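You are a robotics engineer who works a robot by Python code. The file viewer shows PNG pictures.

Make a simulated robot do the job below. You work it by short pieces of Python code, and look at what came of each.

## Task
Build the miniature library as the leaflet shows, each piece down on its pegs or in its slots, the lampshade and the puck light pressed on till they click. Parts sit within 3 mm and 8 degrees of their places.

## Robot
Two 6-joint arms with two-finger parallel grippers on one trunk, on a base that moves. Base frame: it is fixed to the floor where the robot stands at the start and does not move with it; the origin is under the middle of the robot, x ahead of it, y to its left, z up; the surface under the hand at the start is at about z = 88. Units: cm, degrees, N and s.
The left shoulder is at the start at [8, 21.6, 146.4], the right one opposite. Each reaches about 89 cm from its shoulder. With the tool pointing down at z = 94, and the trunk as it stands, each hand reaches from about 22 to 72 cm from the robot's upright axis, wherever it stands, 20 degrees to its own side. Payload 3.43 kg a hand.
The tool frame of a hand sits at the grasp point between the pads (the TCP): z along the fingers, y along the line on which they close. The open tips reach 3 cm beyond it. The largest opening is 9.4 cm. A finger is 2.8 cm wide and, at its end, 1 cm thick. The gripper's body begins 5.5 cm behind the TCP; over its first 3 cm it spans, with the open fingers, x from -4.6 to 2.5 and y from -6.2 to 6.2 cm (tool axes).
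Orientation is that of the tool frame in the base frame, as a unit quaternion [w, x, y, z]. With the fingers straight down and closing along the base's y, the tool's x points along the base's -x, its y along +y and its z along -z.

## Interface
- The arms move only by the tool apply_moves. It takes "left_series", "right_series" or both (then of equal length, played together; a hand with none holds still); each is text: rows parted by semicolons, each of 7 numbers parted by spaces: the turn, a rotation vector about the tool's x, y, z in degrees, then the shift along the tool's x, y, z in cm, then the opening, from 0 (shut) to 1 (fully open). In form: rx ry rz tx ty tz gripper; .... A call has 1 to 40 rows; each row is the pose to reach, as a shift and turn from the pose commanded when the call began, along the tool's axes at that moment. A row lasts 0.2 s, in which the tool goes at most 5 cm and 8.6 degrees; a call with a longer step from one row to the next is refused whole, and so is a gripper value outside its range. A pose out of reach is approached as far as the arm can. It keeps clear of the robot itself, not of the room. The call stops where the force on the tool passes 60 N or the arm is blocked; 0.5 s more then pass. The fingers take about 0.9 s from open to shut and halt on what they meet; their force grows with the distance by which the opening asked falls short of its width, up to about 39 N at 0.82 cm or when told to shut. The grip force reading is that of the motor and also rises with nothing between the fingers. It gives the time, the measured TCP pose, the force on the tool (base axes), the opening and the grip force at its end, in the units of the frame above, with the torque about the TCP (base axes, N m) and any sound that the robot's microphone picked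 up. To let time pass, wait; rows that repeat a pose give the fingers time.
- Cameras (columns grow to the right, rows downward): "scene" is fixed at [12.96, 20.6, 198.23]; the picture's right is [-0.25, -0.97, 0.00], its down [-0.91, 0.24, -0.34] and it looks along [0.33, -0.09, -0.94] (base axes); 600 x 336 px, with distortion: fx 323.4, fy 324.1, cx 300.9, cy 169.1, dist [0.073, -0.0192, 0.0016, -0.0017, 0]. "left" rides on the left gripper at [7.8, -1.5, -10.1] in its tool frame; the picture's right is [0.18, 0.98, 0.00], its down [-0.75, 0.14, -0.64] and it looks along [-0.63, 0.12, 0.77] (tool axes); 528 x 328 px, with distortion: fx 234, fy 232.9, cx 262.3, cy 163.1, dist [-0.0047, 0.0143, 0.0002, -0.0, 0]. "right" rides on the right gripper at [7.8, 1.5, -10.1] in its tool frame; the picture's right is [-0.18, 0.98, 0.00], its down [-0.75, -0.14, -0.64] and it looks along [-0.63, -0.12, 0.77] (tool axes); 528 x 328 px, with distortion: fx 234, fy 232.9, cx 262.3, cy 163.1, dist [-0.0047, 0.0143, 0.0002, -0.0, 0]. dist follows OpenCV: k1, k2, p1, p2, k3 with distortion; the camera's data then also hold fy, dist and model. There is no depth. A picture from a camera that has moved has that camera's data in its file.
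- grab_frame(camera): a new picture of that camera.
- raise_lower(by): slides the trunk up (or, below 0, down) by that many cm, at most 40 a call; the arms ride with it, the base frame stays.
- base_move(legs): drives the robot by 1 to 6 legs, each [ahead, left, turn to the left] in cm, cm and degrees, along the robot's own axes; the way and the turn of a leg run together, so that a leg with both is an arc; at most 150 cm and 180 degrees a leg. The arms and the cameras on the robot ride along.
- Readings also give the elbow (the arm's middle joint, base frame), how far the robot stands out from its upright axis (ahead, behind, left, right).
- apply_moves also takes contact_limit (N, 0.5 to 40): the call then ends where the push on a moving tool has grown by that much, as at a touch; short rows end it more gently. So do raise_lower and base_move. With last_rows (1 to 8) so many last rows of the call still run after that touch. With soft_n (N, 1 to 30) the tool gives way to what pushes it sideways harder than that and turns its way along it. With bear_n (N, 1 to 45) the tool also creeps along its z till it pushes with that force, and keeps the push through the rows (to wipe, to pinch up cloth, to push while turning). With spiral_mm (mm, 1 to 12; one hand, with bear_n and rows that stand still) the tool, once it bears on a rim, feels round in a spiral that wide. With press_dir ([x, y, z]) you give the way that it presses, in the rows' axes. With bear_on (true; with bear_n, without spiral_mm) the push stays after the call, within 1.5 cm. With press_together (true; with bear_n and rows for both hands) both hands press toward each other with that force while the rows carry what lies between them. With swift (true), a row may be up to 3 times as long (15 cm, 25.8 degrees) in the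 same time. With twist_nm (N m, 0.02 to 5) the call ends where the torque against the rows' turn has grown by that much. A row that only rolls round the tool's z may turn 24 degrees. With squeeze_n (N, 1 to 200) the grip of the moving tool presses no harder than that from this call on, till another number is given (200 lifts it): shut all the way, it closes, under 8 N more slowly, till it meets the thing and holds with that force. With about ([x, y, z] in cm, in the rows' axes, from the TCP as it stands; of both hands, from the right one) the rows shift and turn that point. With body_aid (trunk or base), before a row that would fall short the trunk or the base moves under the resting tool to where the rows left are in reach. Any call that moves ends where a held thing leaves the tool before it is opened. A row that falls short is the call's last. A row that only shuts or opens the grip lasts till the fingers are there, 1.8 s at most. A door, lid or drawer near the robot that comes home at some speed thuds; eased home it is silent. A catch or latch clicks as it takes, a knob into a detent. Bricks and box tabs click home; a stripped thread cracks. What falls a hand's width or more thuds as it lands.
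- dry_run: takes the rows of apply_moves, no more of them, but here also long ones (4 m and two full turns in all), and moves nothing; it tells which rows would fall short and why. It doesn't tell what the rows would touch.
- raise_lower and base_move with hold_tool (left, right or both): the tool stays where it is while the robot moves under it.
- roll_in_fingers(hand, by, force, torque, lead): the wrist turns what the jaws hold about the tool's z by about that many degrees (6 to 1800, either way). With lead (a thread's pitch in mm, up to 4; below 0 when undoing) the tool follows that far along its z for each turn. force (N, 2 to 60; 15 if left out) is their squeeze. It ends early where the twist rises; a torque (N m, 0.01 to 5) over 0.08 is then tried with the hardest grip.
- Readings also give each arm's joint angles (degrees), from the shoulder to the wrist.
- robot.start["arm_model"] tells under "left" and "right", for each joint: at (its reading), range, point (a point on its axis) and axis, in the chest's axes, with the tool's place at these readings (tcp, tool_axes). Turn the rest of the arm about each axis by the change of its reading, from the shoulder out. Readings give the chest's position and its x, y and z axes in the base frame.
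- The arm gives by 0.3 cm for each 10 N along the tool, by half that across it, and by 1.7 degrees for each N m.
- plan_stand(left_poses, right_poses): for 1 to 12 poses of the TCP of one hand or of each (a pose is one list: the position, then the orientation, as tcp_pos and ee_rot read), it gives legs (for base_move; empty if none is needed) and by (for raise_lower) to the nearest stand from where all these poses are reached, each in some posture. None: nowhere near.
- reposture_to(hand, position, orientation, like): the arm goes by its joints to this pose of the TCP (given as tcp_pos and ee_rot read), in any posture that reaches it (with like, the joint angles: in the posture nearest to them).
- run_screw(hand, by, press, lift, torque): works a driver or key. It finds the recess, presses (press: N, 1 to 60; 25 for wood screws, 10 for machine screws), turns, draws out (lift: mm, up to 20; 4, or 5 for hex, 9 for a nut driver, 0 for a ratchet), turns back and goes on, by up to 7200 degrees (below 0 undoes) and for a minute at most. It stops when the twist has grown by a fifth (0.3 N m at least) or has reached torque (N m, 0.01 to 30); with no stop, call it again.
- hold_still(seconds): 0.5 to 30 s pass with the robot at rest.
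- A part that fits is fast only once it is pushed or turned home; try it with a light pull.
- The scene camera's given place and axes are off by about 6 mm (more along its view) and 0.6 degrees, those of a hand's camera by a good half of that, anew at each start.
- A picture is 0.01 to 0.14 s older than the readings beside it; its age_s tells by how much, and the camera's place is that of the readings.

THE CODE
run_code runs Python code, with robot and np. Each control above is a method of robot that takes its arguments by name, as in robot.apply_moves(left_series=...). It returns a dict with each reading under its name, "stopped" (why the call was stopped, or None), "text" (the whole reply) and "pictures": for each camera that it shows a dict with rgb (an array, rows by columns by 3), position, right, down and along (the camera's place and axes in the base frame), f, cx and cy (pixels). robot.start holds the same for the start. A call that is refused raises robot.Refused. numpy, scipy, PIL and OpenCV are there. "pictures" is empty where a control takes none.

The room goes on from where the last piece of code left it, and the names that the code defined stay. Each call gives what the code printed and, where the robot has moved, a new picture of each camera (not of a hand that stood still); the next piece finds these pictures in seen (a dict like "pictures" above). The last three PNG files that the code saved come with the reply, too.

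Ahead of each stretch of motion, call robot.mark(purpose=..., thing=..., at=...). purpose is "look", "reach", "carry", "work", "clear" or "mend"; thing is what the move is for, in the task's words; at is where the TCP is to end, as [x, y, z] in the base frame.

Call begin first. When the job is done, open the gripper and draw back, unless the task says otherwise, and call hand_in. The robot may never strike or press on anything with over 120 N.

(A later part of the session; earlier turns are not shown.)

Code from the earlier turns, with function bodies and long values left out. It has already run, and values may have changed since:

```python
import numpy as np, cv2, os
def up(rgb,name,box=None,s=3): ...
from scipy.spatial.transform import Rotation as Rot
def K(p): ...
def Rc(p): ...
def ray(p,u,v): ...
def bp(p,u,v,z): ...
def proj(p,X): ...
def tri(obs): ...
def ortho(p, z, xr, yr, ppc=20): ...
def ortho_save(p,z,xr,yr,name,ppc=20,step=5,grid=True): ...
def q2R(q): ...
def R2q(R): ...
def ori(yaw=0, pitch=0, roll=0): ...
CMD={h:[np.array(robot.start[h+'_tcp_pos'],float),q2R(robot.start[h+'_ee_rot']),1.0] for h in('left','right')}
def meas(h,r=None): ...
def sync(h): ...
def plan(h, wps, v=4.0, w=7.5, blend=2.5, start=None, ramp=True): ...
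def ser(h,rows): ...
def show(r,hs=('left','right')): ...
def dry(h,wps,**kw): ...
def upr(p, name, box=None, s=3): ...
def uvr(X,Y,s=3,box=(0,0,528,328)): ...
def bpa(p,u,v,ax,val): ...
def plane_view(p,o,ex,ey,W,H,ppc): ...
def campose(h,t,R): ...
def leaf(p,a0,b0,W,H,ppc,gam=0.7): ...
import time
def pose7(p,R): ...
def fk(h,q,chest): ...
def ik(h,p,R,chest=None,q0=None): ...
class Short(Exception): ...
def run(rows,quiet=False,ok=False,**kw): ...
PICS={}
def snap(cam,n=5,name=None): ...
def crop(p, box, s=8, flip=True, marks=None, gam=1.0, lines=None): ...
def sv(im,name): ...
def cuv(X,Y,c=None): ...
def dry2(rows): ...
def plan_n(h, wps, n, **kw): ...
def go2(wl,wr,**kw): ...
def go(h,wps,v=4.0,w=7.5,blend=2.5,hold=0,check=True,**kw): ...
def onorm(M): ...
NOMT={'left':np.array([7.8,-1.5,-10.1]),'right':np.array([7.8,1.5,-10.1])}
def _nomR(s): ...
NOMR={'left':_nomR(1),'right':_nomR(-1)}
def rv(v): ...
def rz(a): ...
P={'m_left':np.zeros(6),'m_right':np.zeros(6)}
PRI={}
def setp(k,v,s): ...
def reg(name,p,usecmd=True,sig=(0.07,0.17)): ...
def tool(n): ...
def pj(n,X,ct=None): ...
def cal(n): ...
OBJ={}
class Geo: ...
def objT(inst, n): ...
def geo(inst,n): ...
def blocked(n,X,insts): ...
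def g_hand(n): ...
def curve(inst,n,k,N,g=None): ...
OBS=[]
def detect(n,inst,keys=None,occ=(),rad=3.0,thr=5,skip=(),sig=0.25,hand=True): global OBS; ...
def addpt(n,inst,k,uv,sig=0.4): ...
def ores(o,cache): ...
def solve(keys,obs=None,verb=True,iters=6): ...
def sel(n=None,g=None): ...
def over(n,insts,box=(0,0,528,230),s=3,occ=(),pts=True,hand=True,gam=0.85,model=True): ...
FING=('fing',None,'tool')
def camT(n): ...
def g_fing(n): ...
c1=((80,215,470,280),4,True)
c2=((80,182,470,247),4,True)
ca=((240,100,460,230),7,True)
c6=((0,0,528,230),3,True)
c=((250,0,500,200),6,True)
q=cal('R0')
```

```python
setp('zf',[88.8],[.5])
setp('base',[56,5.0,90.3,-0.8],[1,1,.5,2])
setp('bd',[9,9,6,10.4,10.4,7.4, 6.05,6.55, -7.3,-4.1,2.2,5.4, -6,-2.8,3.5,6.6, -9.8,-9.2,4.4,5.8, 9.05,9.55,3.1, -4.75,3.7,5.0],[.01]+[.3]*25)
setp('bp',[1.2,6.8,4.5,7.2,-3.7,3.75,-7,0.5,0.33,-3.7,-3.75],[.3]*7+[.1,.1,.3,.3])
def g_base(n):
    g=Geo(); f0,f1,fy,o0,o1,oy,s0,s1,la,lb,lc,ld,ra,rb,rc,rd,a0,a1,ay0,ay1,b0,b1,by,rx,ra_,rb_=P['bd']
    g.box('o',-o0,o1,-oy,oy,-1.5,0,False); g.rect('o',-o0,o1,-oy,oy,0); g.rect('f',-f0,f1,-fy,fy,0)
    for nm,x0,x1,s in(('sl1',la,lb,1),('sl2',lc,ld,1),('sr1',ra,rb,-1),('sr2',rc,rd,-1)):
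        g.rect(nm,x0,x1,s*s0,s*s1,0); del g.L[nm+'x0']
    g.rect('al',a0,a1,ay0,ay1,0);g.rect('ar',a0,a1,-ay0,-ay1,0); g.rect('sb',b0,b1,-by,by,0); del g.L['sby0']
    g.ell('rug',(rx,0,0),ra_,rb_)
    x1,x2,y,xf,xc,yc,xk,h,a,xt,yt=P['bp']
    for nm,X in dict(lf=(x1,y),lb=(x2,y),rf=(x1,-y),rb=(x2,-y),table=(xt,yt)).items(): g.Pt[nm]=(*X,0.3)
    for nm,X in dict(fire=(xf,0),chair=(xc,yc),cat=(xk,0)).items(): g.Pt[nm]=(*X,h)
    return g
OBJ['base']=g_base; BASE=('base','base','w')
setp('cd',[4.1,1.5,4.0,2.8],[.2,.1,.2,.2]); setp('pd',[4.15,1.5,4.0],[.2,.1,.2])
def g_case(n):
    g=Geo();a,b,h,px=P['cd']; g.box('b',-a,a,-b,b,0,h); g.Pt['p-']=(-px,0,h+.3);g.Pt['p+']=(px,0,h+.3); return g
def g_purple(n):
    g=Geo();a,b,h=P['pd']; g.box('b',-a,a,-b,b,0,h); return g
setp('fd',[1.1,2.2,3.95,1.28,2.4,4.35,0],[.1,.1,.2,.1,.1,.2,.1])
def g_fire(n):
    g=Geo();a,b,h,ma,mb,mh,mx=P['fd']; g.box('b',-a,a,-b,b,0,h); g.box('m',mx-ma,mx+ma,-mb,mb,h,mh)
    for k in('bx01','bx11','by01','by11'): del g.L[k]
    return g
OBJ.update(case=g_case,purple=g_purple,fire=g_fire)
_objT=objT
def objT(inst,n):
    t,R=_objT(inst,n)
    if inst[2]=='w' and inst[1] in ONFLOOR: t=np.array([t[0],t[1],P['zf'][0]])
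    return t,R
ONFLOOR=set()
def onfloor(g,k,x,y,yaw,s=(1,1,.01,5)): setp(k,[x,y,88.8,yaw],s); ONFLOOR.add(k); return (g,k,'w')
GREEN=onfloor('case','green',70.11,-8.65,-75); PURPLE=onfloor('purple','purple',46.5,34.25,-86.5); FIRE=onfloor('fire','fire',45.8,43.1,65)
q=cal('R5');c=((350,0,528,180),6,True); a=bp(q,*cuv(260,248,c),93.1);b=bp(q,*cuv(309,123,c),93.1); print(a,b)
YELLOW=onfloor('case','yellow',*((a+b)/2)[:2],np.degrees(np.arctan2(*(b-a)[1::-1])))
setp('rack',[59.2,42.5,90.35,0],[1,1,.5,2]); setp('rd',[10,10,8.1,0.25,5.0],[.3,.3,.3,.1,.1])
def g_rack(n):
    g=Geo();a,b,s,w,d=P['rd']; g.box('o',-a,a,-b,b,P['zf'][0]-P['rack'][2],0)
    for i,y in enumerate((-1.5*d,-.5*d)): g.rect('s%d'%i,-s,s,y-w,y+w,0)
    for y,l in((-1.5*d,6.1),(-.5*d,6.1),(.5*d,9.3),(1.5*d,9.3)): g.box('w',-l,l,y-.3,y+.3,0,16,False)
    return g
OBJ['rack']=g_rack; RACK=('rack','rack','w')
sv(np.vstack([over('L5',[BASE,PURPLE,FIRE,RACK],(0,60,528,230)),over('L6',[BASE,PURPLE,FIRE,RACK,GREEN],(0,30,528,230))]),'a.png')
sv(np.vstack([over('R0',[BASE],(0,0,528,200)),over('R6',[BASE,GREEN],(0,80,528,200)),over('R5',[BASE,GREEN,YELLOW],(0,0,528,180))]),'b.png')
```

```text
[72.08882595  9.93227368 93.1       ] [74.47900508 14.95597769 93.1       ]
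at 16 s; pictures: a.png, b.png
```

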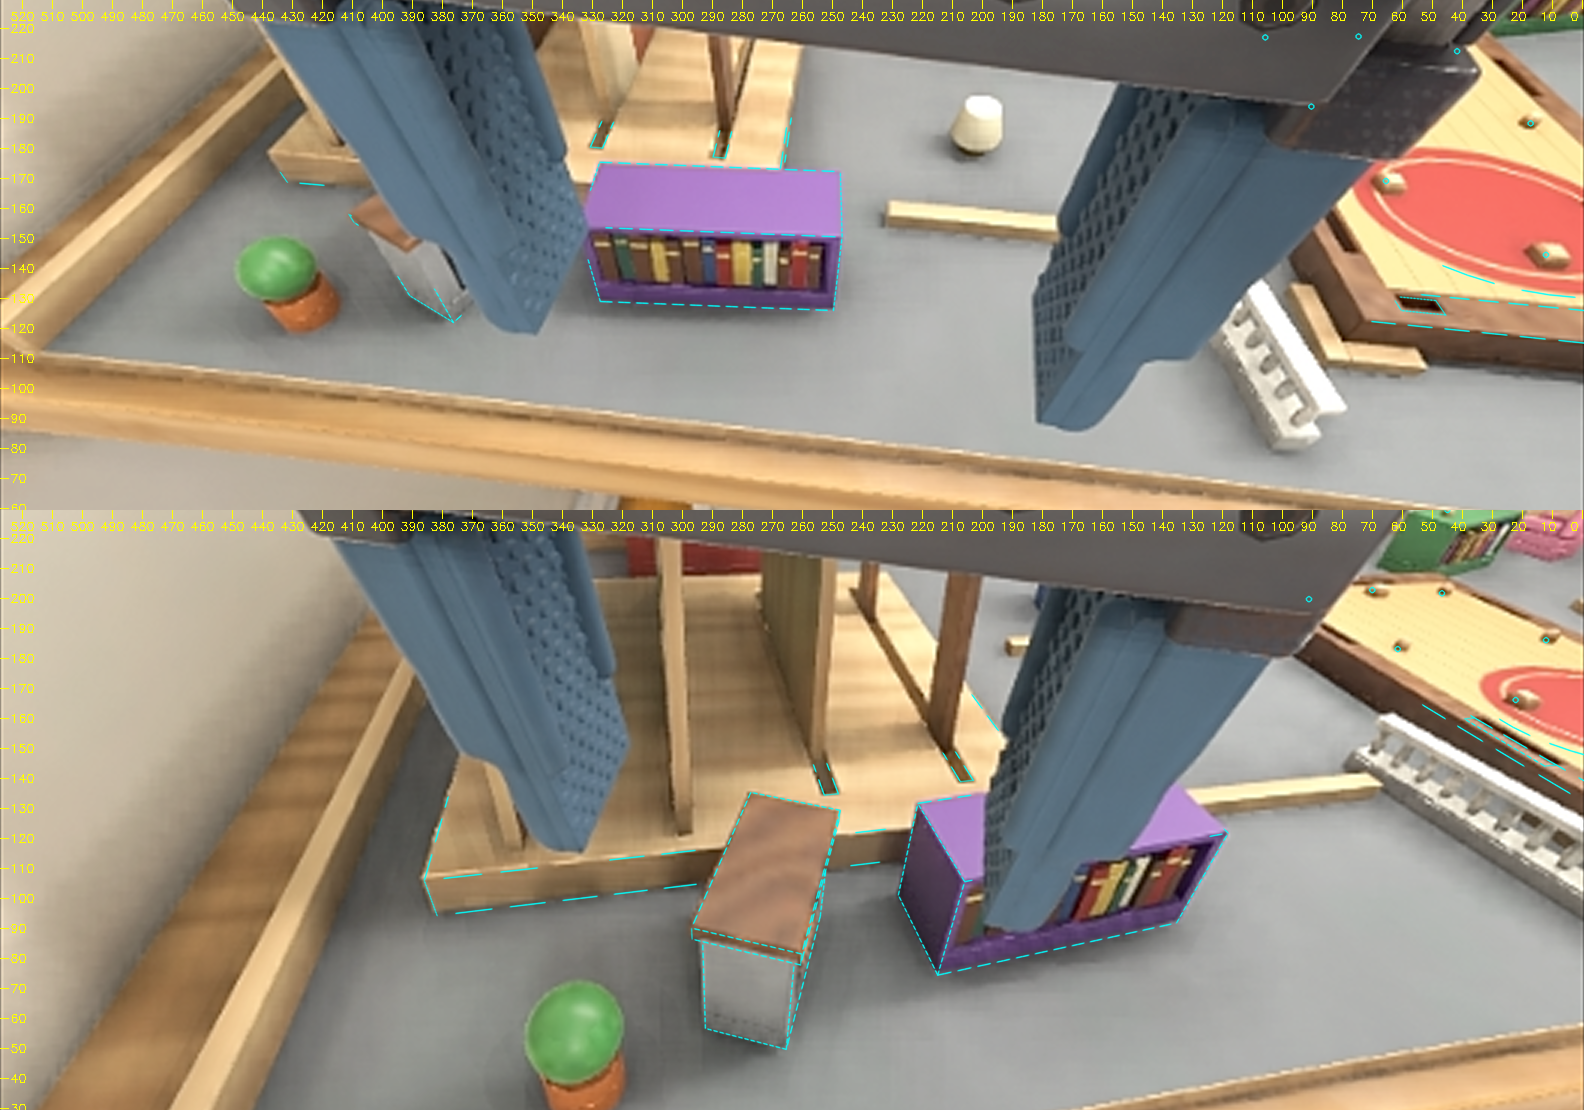

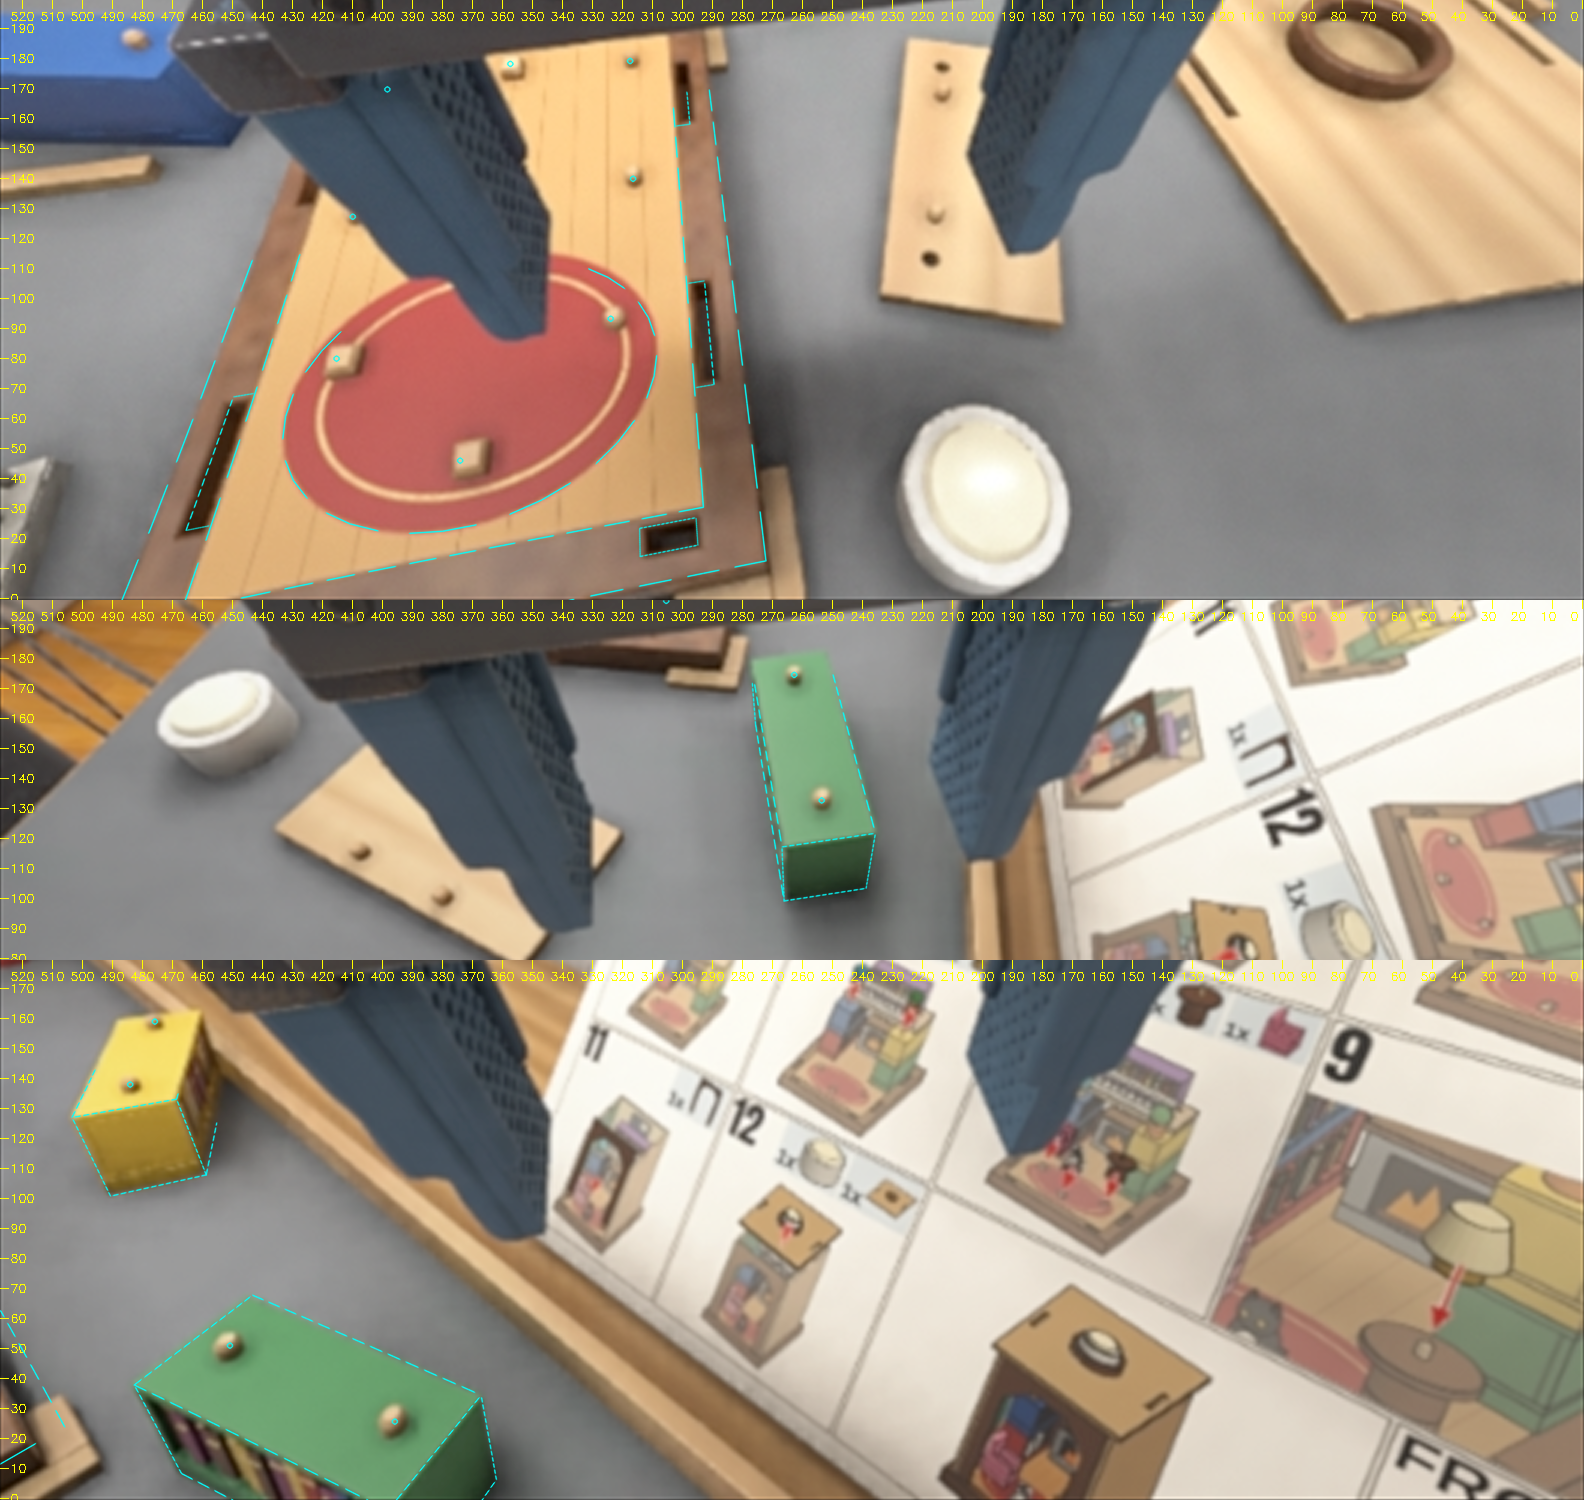

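```python
def g_hand(n):
    g=Geo();w=PICS[n]['w']/2
    for s in(-1,1):
        for (t,z0,z1,x) in((1.1,0.5,3.12,1.5),(1.9,-2.5,1.0,1.55),(2.2,-5.6,-1.0,1.55),(2.3,-7,-4.2,1.9)):
            a,b=sorted((s*(w-0.08),s*(w+t))); g.box('f',-x,x,a,b,z0,z1,False)
    g.box('b',-3,2.45,-5.0,5.0,-14,-5.42,False);g.box('b',-3,2.6,-6,6,-14,-7.5,False); return g
OBJ['hand']=g_hand
c=((250,0,500,200),6,True)
for k,v in dict(cat=(770,915),chair=(512,720),table=(1058,635),rf=(1098,352),rb=(1094,118),fire=(855,128)).items(): addpt('R0',BASE,k,cuv(*v,c),0.5)
c=((350,0,528,180),6,True)
addpt('R5',GREEN,'p-',cuv(457,772,c));addpt('R5',GREEN,'p+',cuv(787,922,c));addpt('R5',YELLOW,'p-',cuv(260,250,c));addpt('R5',YELLOW,'p+',cuv(309,126,c))
addpt('R6',GREEN,'p-',cuv(794,164,c6));addpt('R6',GREEN,'p+',cuv(821,288,c6))
P['bd'][[3,6,7]]=[10.6,6.05,6.65]
VIEW={'R0':[BASE],'R5':[GREEN,YELLOW],'R6':[GREEN],'L5':[BASE,PURPLE,FIRE,RACK],'L6':[BASE,PURPLE,FIRE,RACK],'L0':[PURPLE]}
KEYS=['m_left','m_right','fg','scr','zf','base','bd','bp','cd','pd','fd','green','yellow','purple','fire','rack','rd']
t0=time.time()
for rad in(3,2):
    for n,its in VIEW.items():
        for it in its: detect(n,it,occ=[x for x in its if x is not it],rad=rad,skip=(['sl','sr','al','ox1'] if (n=='L6' and it is BASE) else []))
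    solve(KEYS+['p_'+n for n in VIEW],verb=rad==2,iters=4)
print(time.time()-t0)
sv(np.vstack([over('L5',[BASE,PURPLE,FIRE,RACK],(0,100,528,220),model=False),over('L6',[BASE,PURPLE,FIRE,RACK,GREEN],(0,30,528,220),model=False),over('R0',[BASE],(0,0,528,200),model=False)]),'a.png')
```

```text
rms 0.40 med 0.18 n 2711
  m_left [0.09, -0.07, 1.06, 0.44, -0.45, 0.24] +- [0.03, 0.04, 0.06, 0.08, 0.12, 0.11]
  m_right [-0.56, 0.41, 0.0, -0.08, -0.1, -0.32] +- [0.02, 0.04, 0.07, 0.06, 0.12, 0.12]
  fg [1.35, 3.0, 0.08] +- [0.02, 0.04, 0.02]
  scr [2.64, -6.55, 2.06, 3.76, 2.5, -5.62] +- [0.06, 0.06, 0.02, 0.04, 0.1, 0.09]
  zf [89.05] +- [0.09]
  base [56.03, 4.88, 90.36, -0.57] +- [0.07, 0.07, 0.08, 0.16]
  bd [9.0, 9.0, 5.95, 10.73, 10.39, 7.31, 6.05, 6.65, -7.48, -4.31, 2.2, 5.4, -5.95, -2.85, 3.5, 6.6, -9.87, -9.24, 4.48, 5.8, 9.05, 9.55, 3.1, -4.67, 3.81, 4.98] +- [0.01, 0.3, 0.02, 0.02, 0.3, 0.02, 0.3, 0.02, 0.02, 0.02, 0.3, 0.3, 0.02, 0.03, 0.3, 0.3, 0.02, 0.02, 0.02, 0.02, 0.3, 0.3, 0.3, 0.02, 0.02, 0.02]
  bp [1.22, 6.81, 4.46, 7.14, -3.81, 3.65, -6.97, 0.46, 0.33, -3.75, -3.78] +- [0.07, 0.1, 0.04, 0.11, 0.06, 0.06, 0.04, 0.08, 0.1, 0.05, 0.04]
  cd [4.12, 1.47, 3.94, 2.78] +- [0.02, 0.01, 0.02, 0.02]
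  pd [4.14, 1.48, 3.89] +- [0.01, 0.01, 0.02]
  fd [1.12, 2.17, 3.9, 1.3, 2.32, 4.28, -0.05] +- [0.01, 0.04, 0.05, 0.01, 0.02, 0.05, 0.01]
  green [70.08, -8.7, 88.8, -75.19] +- [0.06, 0.09, 0.01, 0.19]
  yellow [73.19, 12.49, 88.8, 65.79] +- [0.1, 0.19, 0.01, 0.3]
  purple [46.28, 34.29, 88.8, -86.84] +- [0.07, 0.05, 0.01, 0.15]
  fire [45.57, 43.12, 88.8, 66.11] +- [0.08, 0.06, 0.01, 0.18]
  rack [58.77, 42.36, 90.48, -0.74] +- [0.12, 0.06, 0.08, 0.15]
  rd [9.87, 9.91, 8.08, 0.31, 4.97] +- [0.06, 0.04, 0.3, 0.01, 0.02]
  p_R0 [0.02, -0.04, -0.1, -0.23, -0.01, 0.1] +- [0.06, 0.07, 0.06, 0.15, 0.14, 0.14]
  p_R5 [-0.02, 0.03, -0.04, 0.15, -0.09, -0.14] +- [0.06, 0.05, 0.06, 0.12, 0.12, 0.14]
  p_R6 [0.02, -0.03, 0.04, -0.06, 0.3, 0.12] +- [0.06, 0.05, 0.06, 0.14, 0.14, 0.14]
  p_L5 [-0.05, 0.08, 0.08, -0.01, 0.19, -0.01] +- [0.05, 0.05, 0.05, 0.09, 0.13, 0.11]
  p_L6 [-0.01, -0.04, -0.04, -0.26, 0.14, -0.07] +- [0.05, 0.06, 0.05, 0.09, 0.12, 0.11]
  p_L0 [0.04, 0.0, 0.05, 0.05, -0.13, -0.04] +- [0.06, 0.07, 0.06, 0.16, 0.15, 0.17]
8.430909872055054
at 16 s; pictures: a.png
```

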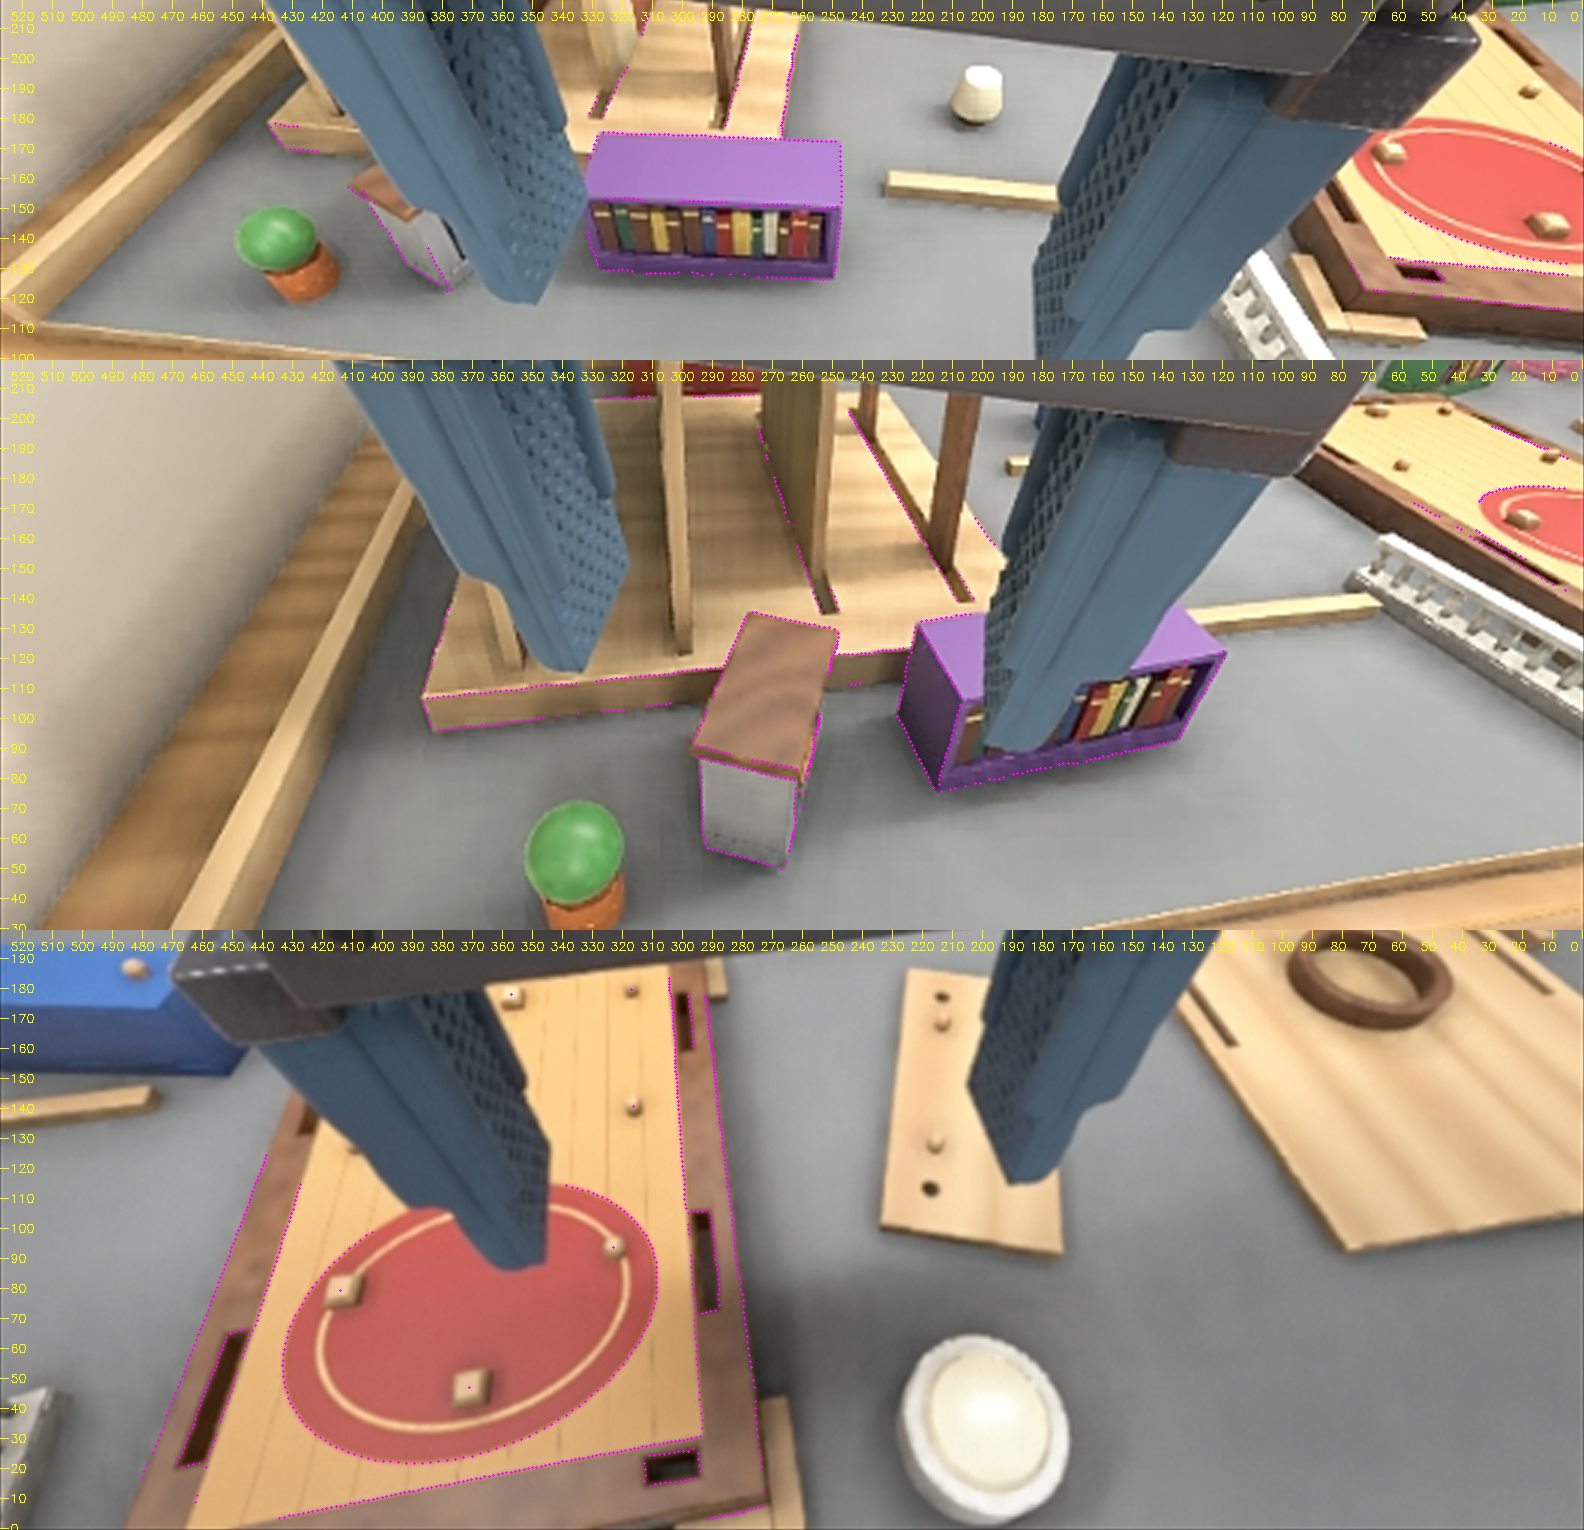

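```python
def _bpts(x0,x1,y0,y1,z0,z1,st=0.5):
    a=[np.linspace(l,h,max(2,int(abs(h-l)/st)+1)) for l,h in((x0,x1),(y0,y1),(z0,z1))]; return np.stack(np.meshgrid(*a),-1).reshape(-1,3)
def handpts(h,w):
    w=w/2; D={}
    for s,nm in((1,'+'),(-1,'-')):
        D['tip'+nm]=_bpts(-1.4,1.4,s*w,s*(w+1.0),1.2,3.0,.35); D['fing'+nm]=_bpts(-1.45,1.45,s*w,s*(w+1.6),-8,1.2,.4)
    D['plate']=_bpts(-2.5,2.5,-4.8,4.8,-8,-5.5); D['hous']=_bpts(-2.8,2.8,-5.8,5.8,-12,-7.5,.8); D['box']=_bpts(-4.6,-2.5,-2.3,2.3,-11,-5.5)
    th=np.linspace(0,2*np.pi,24); D['wrist']=np.array([(4.6*np.cos(a),4.6*np.sin(a),z) for a in th for z in np.arange(-25,-11.9,1.3)])
    cy=1.6 if h=='right' else -1.6; D['cam']=_bpts(6,10.8,cy-2.2,cy+2.2,-13.5,-8,.8); D['brk']=_bpts(3,8,-1,1,-15,-12,.8)
    return D
def wbox(it,n='L6'):
    t,R=objT(it,n); return [(it[1],t,R,lo,hi) for lo,hi in geo(it,n).B]
def abox(nm,x0,x1,y0,y1,z0,z1): return [(nm,np.zeros(3),np.eye(3),np.array([x0,y0,z0]),np.array([x1,y1,z1]))]
ROOM=abox('wallL',0,100,59.5,70,0,200)+abox('wallR',0,100,-60,-49.5,0,200)+abox('shelf',55,100,-60,60,137,200)+abox('floor',38,100,-50,60,80,88.95)
def clear(h,rows,boxes,extra=None,top=5):
    res={}
    for p,R,g in rows:
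        D=handpts(h,g*9.4)
        if extra is not None: D['held']=extra
        for k,X in D.items():
            W=R.apply(X)+p
            for nm,t,Rb,lo,hi in boxes:
                Y=(W-t)@Rb; e=np.maximum(lo-Y,Y-hi); d=(np.linalg.norm(np.maximum(e,0),axis=1)+np.minimum(e.max(1),0)).min()
                res[(k,nm)]=min(d,res.get((k,nm),99))
    print([(k[0],k[1],round(float(v),2)) for k,v in sorted(res.items(),key=lambda x:x[1])[:top]])
PLANTB=abox('plant',42,44.4,46.8,49.2,89,92.5)
f=P['fire']; Rg=ori(f[3]-90,18); ax=rz(f[3]-90)@[1,0,0]; pg=np.array([f[0],f[1],93.7])-0.6*ax
rows=plan('left',[(pg-2.2*Rg.apply([0,0,1])*[1,1,0]+[0,0,3.6],Rg,0.45),(pg,Rg,0.44)],v=2.5)
print(pg,len(rows)); clear('left',rows,ROOM+wbox(RACK)+wbox(PURPLE)+PLANTB+wbox(FIRE),top=9); dry2({'left':rows})
print(ik('left',np.array([63.2,5.5,96]),ori(-90.6,18),q0=[0,20,0,90,0,-90,-90]))
```

```text
[45.02598592 43.36153476 93.7       ] 5
[('fing-', 'fire', 0.72), ('tip-', 'fire', 0.72), ('fing+', 'plant', 0.81), ('fing+', 'fire', 0.81), ('tip+', 'fire', 0.81), ('fing-', 'purple', 0.92), ('tip+', 'plant', 0.94), ('tip+', 'rack', 1.0), ('box', 'rack', 1.13)]
(array([-12.,  18.,   0.,  84.,  18., -97., -76.]), 0.0, array([ 32.,  19., 113.]))
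at 16 s; pictures: scene
```

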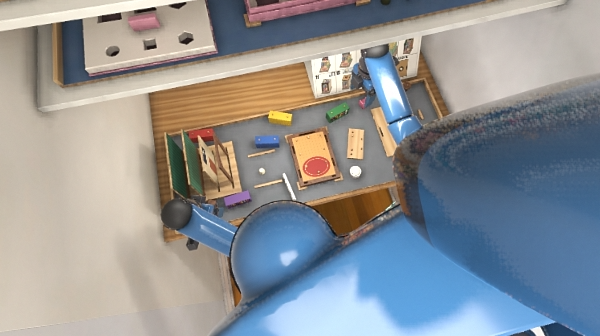

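```python
def fix(h,n):
    t,R=tool(n); print('fix',(t-CMD[h][0]).round(2),(Rot.from_matrix(R)*CMD[h][1].inv()).as_rotvec(degrees=True).round(2)); CMD[h][0]=t.copy(); CMD[h][1]=Rot.from_matrix(R)
def setg(rows,g): return [(p,R,g) for p,R,_ in rows]
def grip(h,g,**kw): return run({h:[(CMD[h][0],CMD[h][1],g)]},**kw)
fix('left','L6')
robot.mark(purpose='reach',thing='fireplace',at=list(pg))
rows=setg(plan('left',[(pg-2.2*Rg.apply([0,0,1])*[1,1,0]+[0,0,3.6],Rg,0.45),(pg,Rg,0.44)],v=1.5),0.44)
run({'left':rows+[(pg,Rg,0)]},squeeze_n=20)
reg('L7',snap('left'))
sv(over('L7',[FIRE,RACK,PURPLE],(100,0,430,230),5,pts=False),'a.png')
```

```text
fix [-0.01  0.03 -0.17] [-0.44  0.22  0.02]
left tcp [45.1  43.27 93.96] z [ 0.286 -0.117 -0.951] yaw -23.8 F [0.3, -0.2, 2.5] T [-0.04, 0.06, -0.04] w 2.71 gf 17.9 J [48.4, -5.3, 0.0, 108.2, 17.1, -96.5, -69.5]
t 18.8 chest [9.91, -0.1, 146.47] stopped: None ["left joints allow a turn about the tool's z of: [100.0, -240.0]"]
at 19 s; pictures: scene, left, a.png
```

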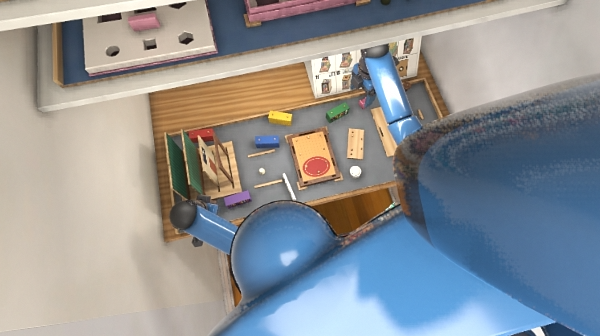

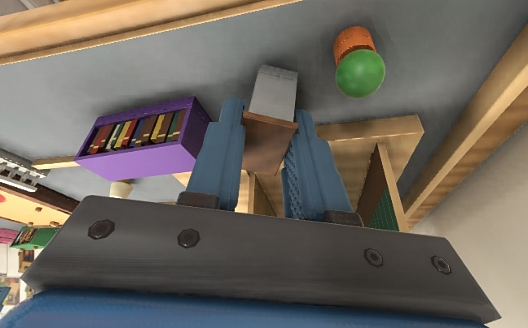

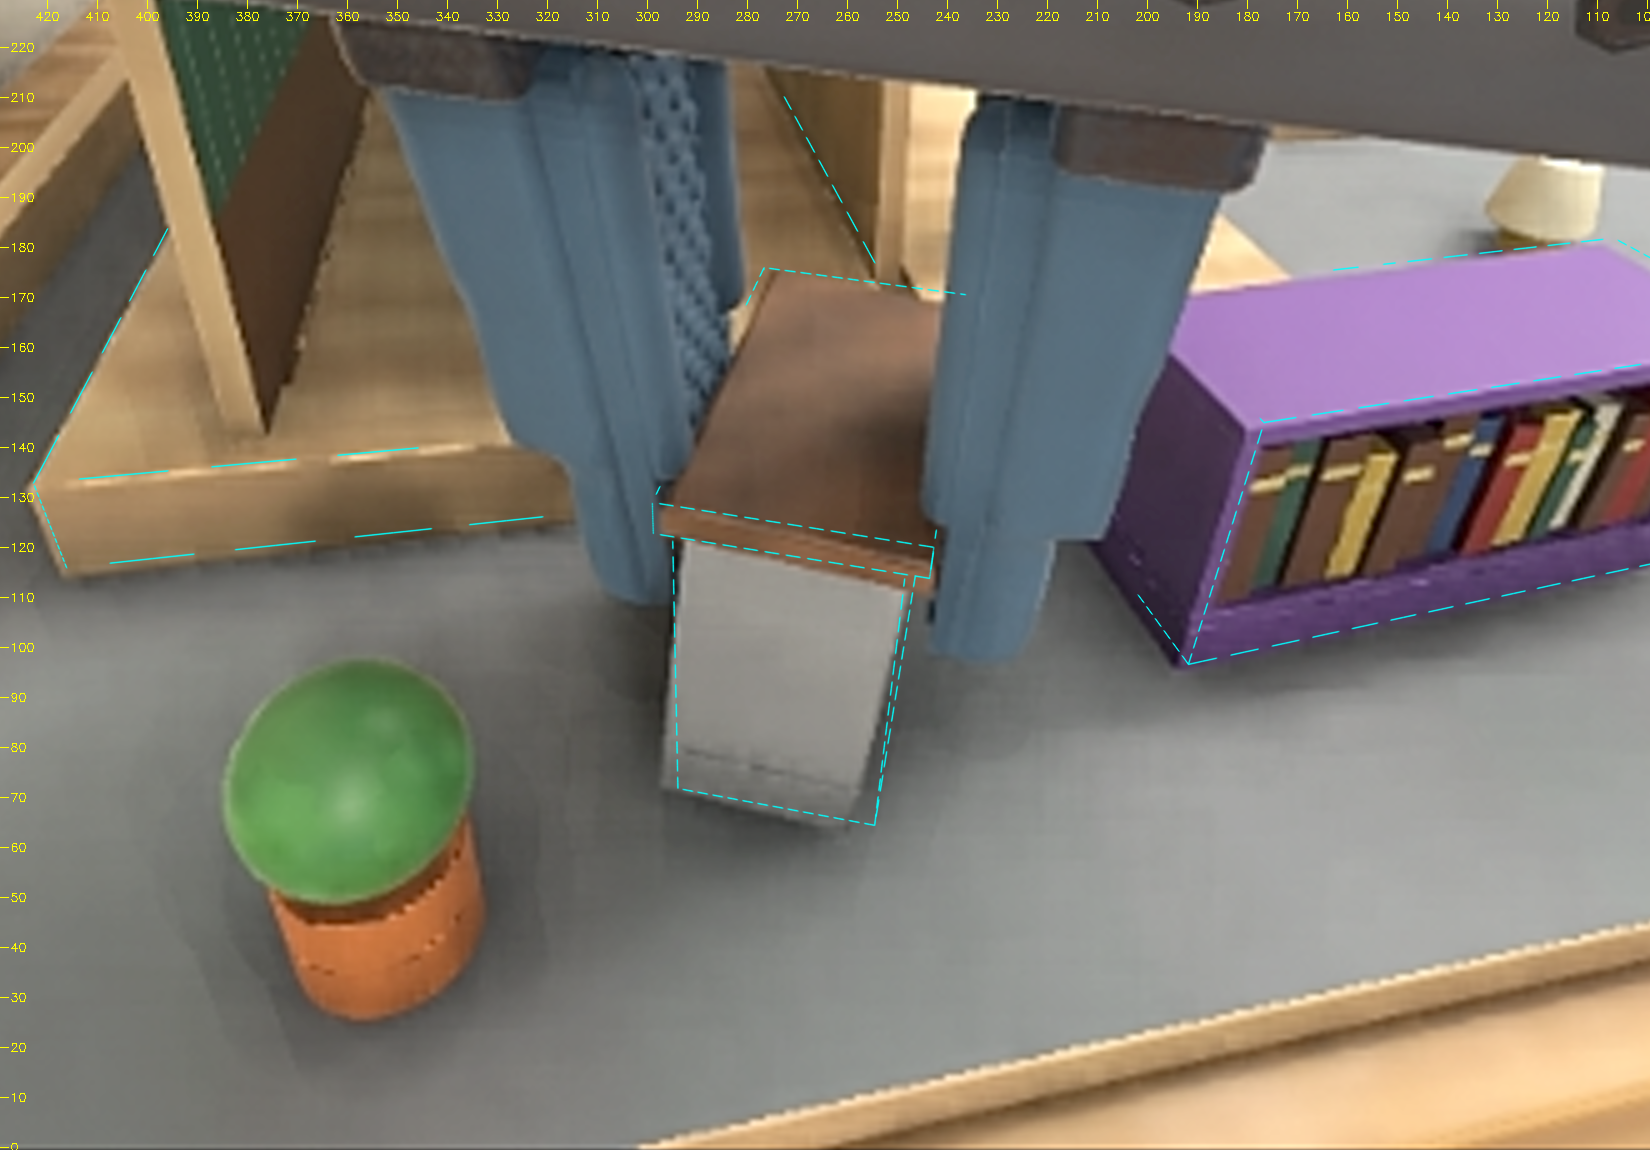

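```python
def held(h,n,it,key):
    # express a part's pose in the hand's frame; B0 makes the part's z the local vertical
    a,B=tool(n); t,R=objT(it,n); B0=B.T@R
    setp(key,[*(R.T@(t-a)),0,0,0],[.4,.4,.15,3,3,3]); return (it[0],key,('held',B0))
def fitpic(n,its,keys,occ=(),rads=(4,2.5,2),skip={},verb=True):
    for i,rad in enumerate(rads):
        for it in its: detect(n,it,occ=[x for x in list(its)+list(occ) if x is not it],rad=rad,skip=skip.get(it[0],()))
        solve(keys,sel([n]),verb=verb if i==len(rads)-1 else False,iters=4)
def inhand(it):
    v=P[it[1]];B0=it[2][1]; return B0@v[:3],B0@rv([v[4],v[5],0])@rz(v[3])
def toolfor(it,t,R):
    ti,Ri=inhand(it); Rt=R@Ri.T; return np.array(t)-Rt@ti,Rot.from_matrix(Rt)
def tiltof(it,n):
    t,R=objT(it,n); return t.round(2),'yaw %.1f'%np.degrees(np.arctan2(R[1,0],R[0,0])),'lean(x,y)',np.degrees(R[:2,2]).round(1)
fitpic('L7',[RACK,PURPLE],['p_L7'],occ=[FIRE])
FH=held('left','L7',FIRE,'fireH')
fitpic('L7',[FH],['fireH'],rads=(5,3,2))
VIEW['L7']=[RACK,PURPLE,FH]; KEYS+=['fireH']
solve(KEYS+['p_'+n for n in VIEW],verb=['m_left','m_right','zf','base','fd','fireH','pd','p_L7','fire'],iters=4)
print(tiltof(FH,'L7'))
sv(over('L7',[FH],(200,50,340,200),7,gam=0.7),'a.png')
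```

```text
rms 0.23 med 0.16 n 389
  p_L7 [-0.06, -0.14, 0.15, 0.21, -0.04, 0.06] +- [0.01, 0.01, 0.01, 0.04, 0.09, 0.04]
rms 0.54 med 0.20 n 586
  fireH [0.29, -0.57, -4.84, 2.27, -0.81, 0.14] +- [0.01, 0.02, 0.02, 0.17, 0.14, 0.13]
rms 0.42 med 0.18 n 3297
  m_left [0.09, -0.05, 1.07, 0.45, -0.36, 0.26] +- [0.02, 0.04, 0.06, 0.07, 0.1, 0.1]
  m_right [-0.56, 0.42, 0.02, -0.08, -0.07, -0.34] +- [0.02, 0.04, 0.06, 0.06, 0.12, 0.12]
  zf [88.94] +- [0.07]
  base [56.03, 4.86, 90.3, -0.54] +- [0.07, 0.06, 0.07, 0.16]
  pd [4.16, 1.48, 3.92] +- [0.01, 0.01, 0.02]
  fd [1.11, 2.16, 3.95, 1.29, 2.32, 4.33, -0.02] +- [0.01, 0.04, 0.04, 0.01, 0.01, 0.04, 0.01]
  fire [45.6, 43.16, 88.8, 65.93] +- [0.07, 0.05, 0.01, 0.18]
  fireH [0.28, -0.57, -4.9, 1.92, -0.7, -0.23] +- [0.01, 0.06, 0.06, 0.23, 0.21, 0.19]
  p_L7 [-0.04, -0.08, 0.09, 0.12, -0.06, 0.05] +- [0.04, 0.05, 0.04, 0.09, 0.11, 0.1]
(array([45.64, 43.24, 89.04]), 'yaw 68.0', 'lean(x,y)', array([-0.8,  0.2]))
at 19 s; pictures: a.png
```

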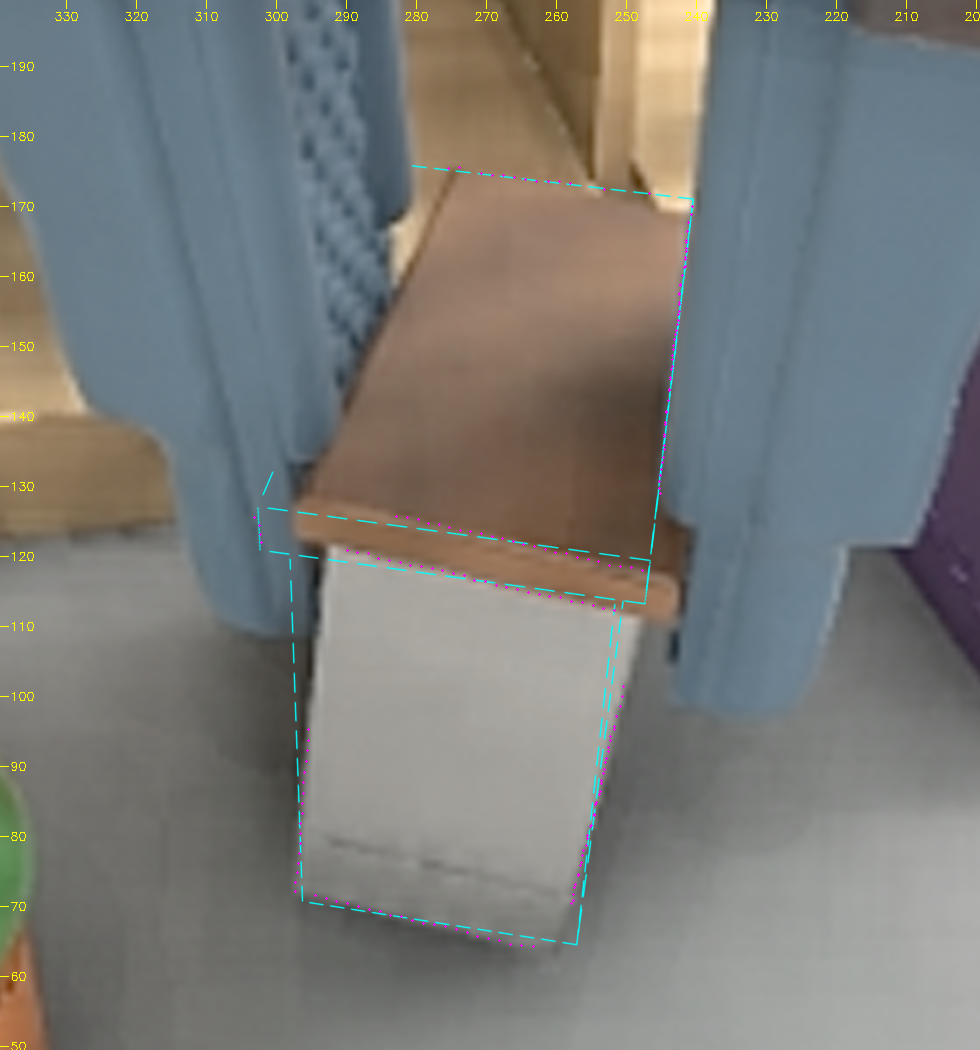

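```python
_box=Geo.box
def _box2(s,nm,x0,x1,y0,y1,z0,z1,edges=True):
    _box(s,nm,x0,x1,y0,y1,z0,z1,edges)
    if edges:
        if not hasattr(s,'Cn'): s.Cn={}
        for i,x in enumerate((x0,x1)):
            for j,y in enumerate((y0,y1)):
                for k,z in enumerate((z0,z1)): s.Cn['%s%d%d%d'%(nm,i,j,k)]=(x,y,z)
Geo.box=_box2
_ores=ores
def ores(o,cache):
    if o.get('pt'):
        n=o['n'];it=o['i']
        if n not in cache: cache[n]=camT(n)
        key=(n,it[0],it[1])
        if key not in cache: cache[key]=(geo(it,n),objT(it,n))
        g,(t,R)=cache[key]; k=o['k']; X=k if isinstance(k,tuple) else (g.Pt[k] if k in g.Pt else g.Cn[k])
        return pj(n,R@np.array(X,float)+t,cache[n])[0]-o['uv']
    return _ores(o,cache)
def drop(n,it): OBS[:]=[o for o in OBS if not(o['n']==n and o['i'][:2]==it[:2])]
def seed(n,it,d,keys=None,c=None,sig=0.5):
    drop(n,it)
    for k,v in d.items(): addpt(n,it,k,cuv(*v,c),sig)
    if keys!=[]: solve(keys or [it[1]],[o for o in OBS if o['n']==n and o['i'][:2]==it[:2]],iters=6)
def detect2(n,inst,**kw):
    pts=[o for o in OBS if o['n']==n and o['i'][:2]==inst[:2] and o.get('pt')]; detect(n,inst,**kw)
PRI['fireH']=(PRI['fireH'][0],np.array([.5,.5,.3,5,8,8]))
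seed('L7',FH,dict(m111=(294,492),m011=(686,574),m010=(684,621),m110=(294,536),m101=(453,169),b110=(295,896),b010=(563,952)))
fitpic('L7',[FH],['fireH'],rads=(1.5,1.5))
solve(KEYS+['p_'+n for n in VIEW],verb=['m_left','zf','base','fd','fireH','p_L7','fire'],iters=4)
print(tiltof(FH,'L7'))
sv(over('L7',[FH],(200,50,340,200),6,gam=0.7),'a.png')
```

```text
rms 0.51 med 0.16 n 14
  fireH [0.26, -0.51, -4.95, -0.21, 0.76, -4.27] +- [0.03, 0.05, 0.05, 0.4, 0.35, 0.33]
rms 0.29 med 0.15 n 597
  fireH [0.29, -0.59, -4.98, -0.31, 0.15, -4.45] +- [0.01, 0.01, 0.01, 0.17, 0.1, 0.14]
rms 0.38 med 0.17 n 3308
  m_left [0.09, -0.05, 1.06, 0.44, -0.37, 0.26] +- [0.02, 0.04, 0.06, 0.07, 0.1, 0.1]
  zf [88.95] +- [0.08]
  base [56.03, 4.86, 90.3, -0.53] +- [0.07, 0.06, 0.08, 0.16]
  fd [1.1, 2.16, 3.93, 1.29, 2.32, 4.33, -0.03] +- [0.01, 0.04, 0.04, 0.01, 0.01, 0.04, 0.01]
  fire [45.6, 43.16, 88.8, 65.92] +- [0.07, 0.05, 0.01, 0.18]
  fireH [0.29, -0.58, -4.96, -0.34, 0.18, -4.39] +- [0.01, 0.06, 0.07, 0.21, 0.19, 0.19]
  p_L7 [-0.04, -0.08, 0.09, 0.13, -0.06, 0.05] +- [0.04, 0.05, 0.04, 0.09, 0.11, 0.1]
(array([45.65, 43.24, 88.99]), 'yaw 65.8', 'lean(x,y)', array([-1.6, -4. ]))
at 19 s; pictures: a.png
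```

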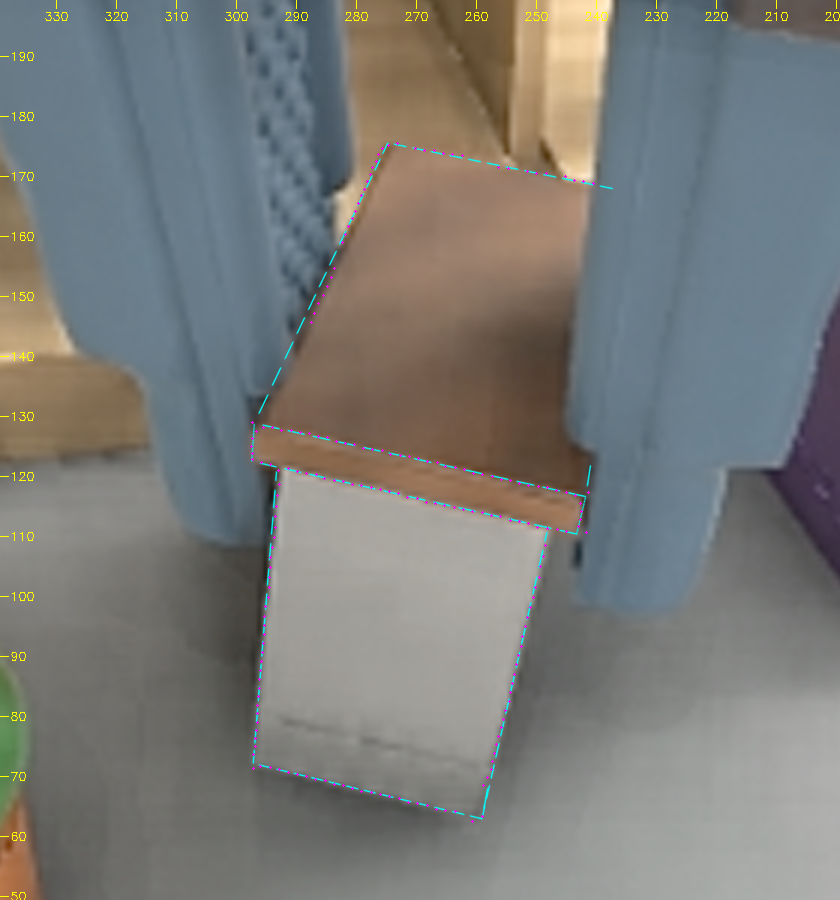

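```python
def onbase(x,y,z=0,yaw=0):
    t,R=objT(BASE,None); return t+R@[x,y,z],R@rz(yaw)
def heldpts(it,n):
    t,R=inhand(it); return np.vstack([_bpts(lo[0],hi[0],lo[1],hi[1],lo[2],hi[2],.6) for lo,hi in geo(it,n).B])@R.T+t
fix('left','L7')
ph,Rh=toolfor(FH,*onbase(P['bp'][3],0,1.3))
p0=CMD['left'][0]
wps=[(p0+[-0.3,0,6.5],None,None),((45.5,29,101),ori(-45,14),None),(ph+[-1,2,3.5],Rh,None),(ph,Rh,None)]
rows=plan('left',wps); print(len(rows),ph)
BLUE=onfloor('case','blue',65.0,19.7,79); RED=onfloor('case','red',73.2,42.3,84)
clear('left',rows[1:],ROOM+wbox(RACK)+wbox(PURPLE)+PLANTB+wbox(BLUE)+wbox(BASE),heldpts(FH,'L7'),top=7)
if dry2({'left':rows}):
    robot.mark(purpose='carry',thing='fireplace',at=list(ph))
    run({'left':rows})
    reg('L8',snap('left'))
    sv(over('L8',[FH,BASE,GREEN],(0,0,528,230),3,pts=False),'a.png')
```

```text
fix [-0.02 -0.15  0.25] [ 0.43 -0.22  0.12]
16 [63.2812129   5.39275372 96.56874229]
[('held', 'base', 1.3), ('box', 'rack', 1.5), ('held', 'plant', 1.79), ('plate', 'rack', 2.12), ('held', 'rack', 2.17), ('hous', 'rack', 2.6), ('fing+', 'rack', 2.61)]
left tcp [63.29  5.45 96.54] z [-0.06  -0.313 -0.948] yaw -90.1 F [-1.1, -0.4, 0.0] T [-0.01, 0.0, 0.04] w 2.51 gf 18.7 J [-12.0, 19.6, 0.0, 81.5, 18.9, -100.2, -74.1]
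t 22.5 chest [10.04, 0.06, 146.3] stopped: None ["left joints allow a turn about the tool's z of: [90.0, -240.0]"]
at 22 s; pictures: scene, left, a.png
```

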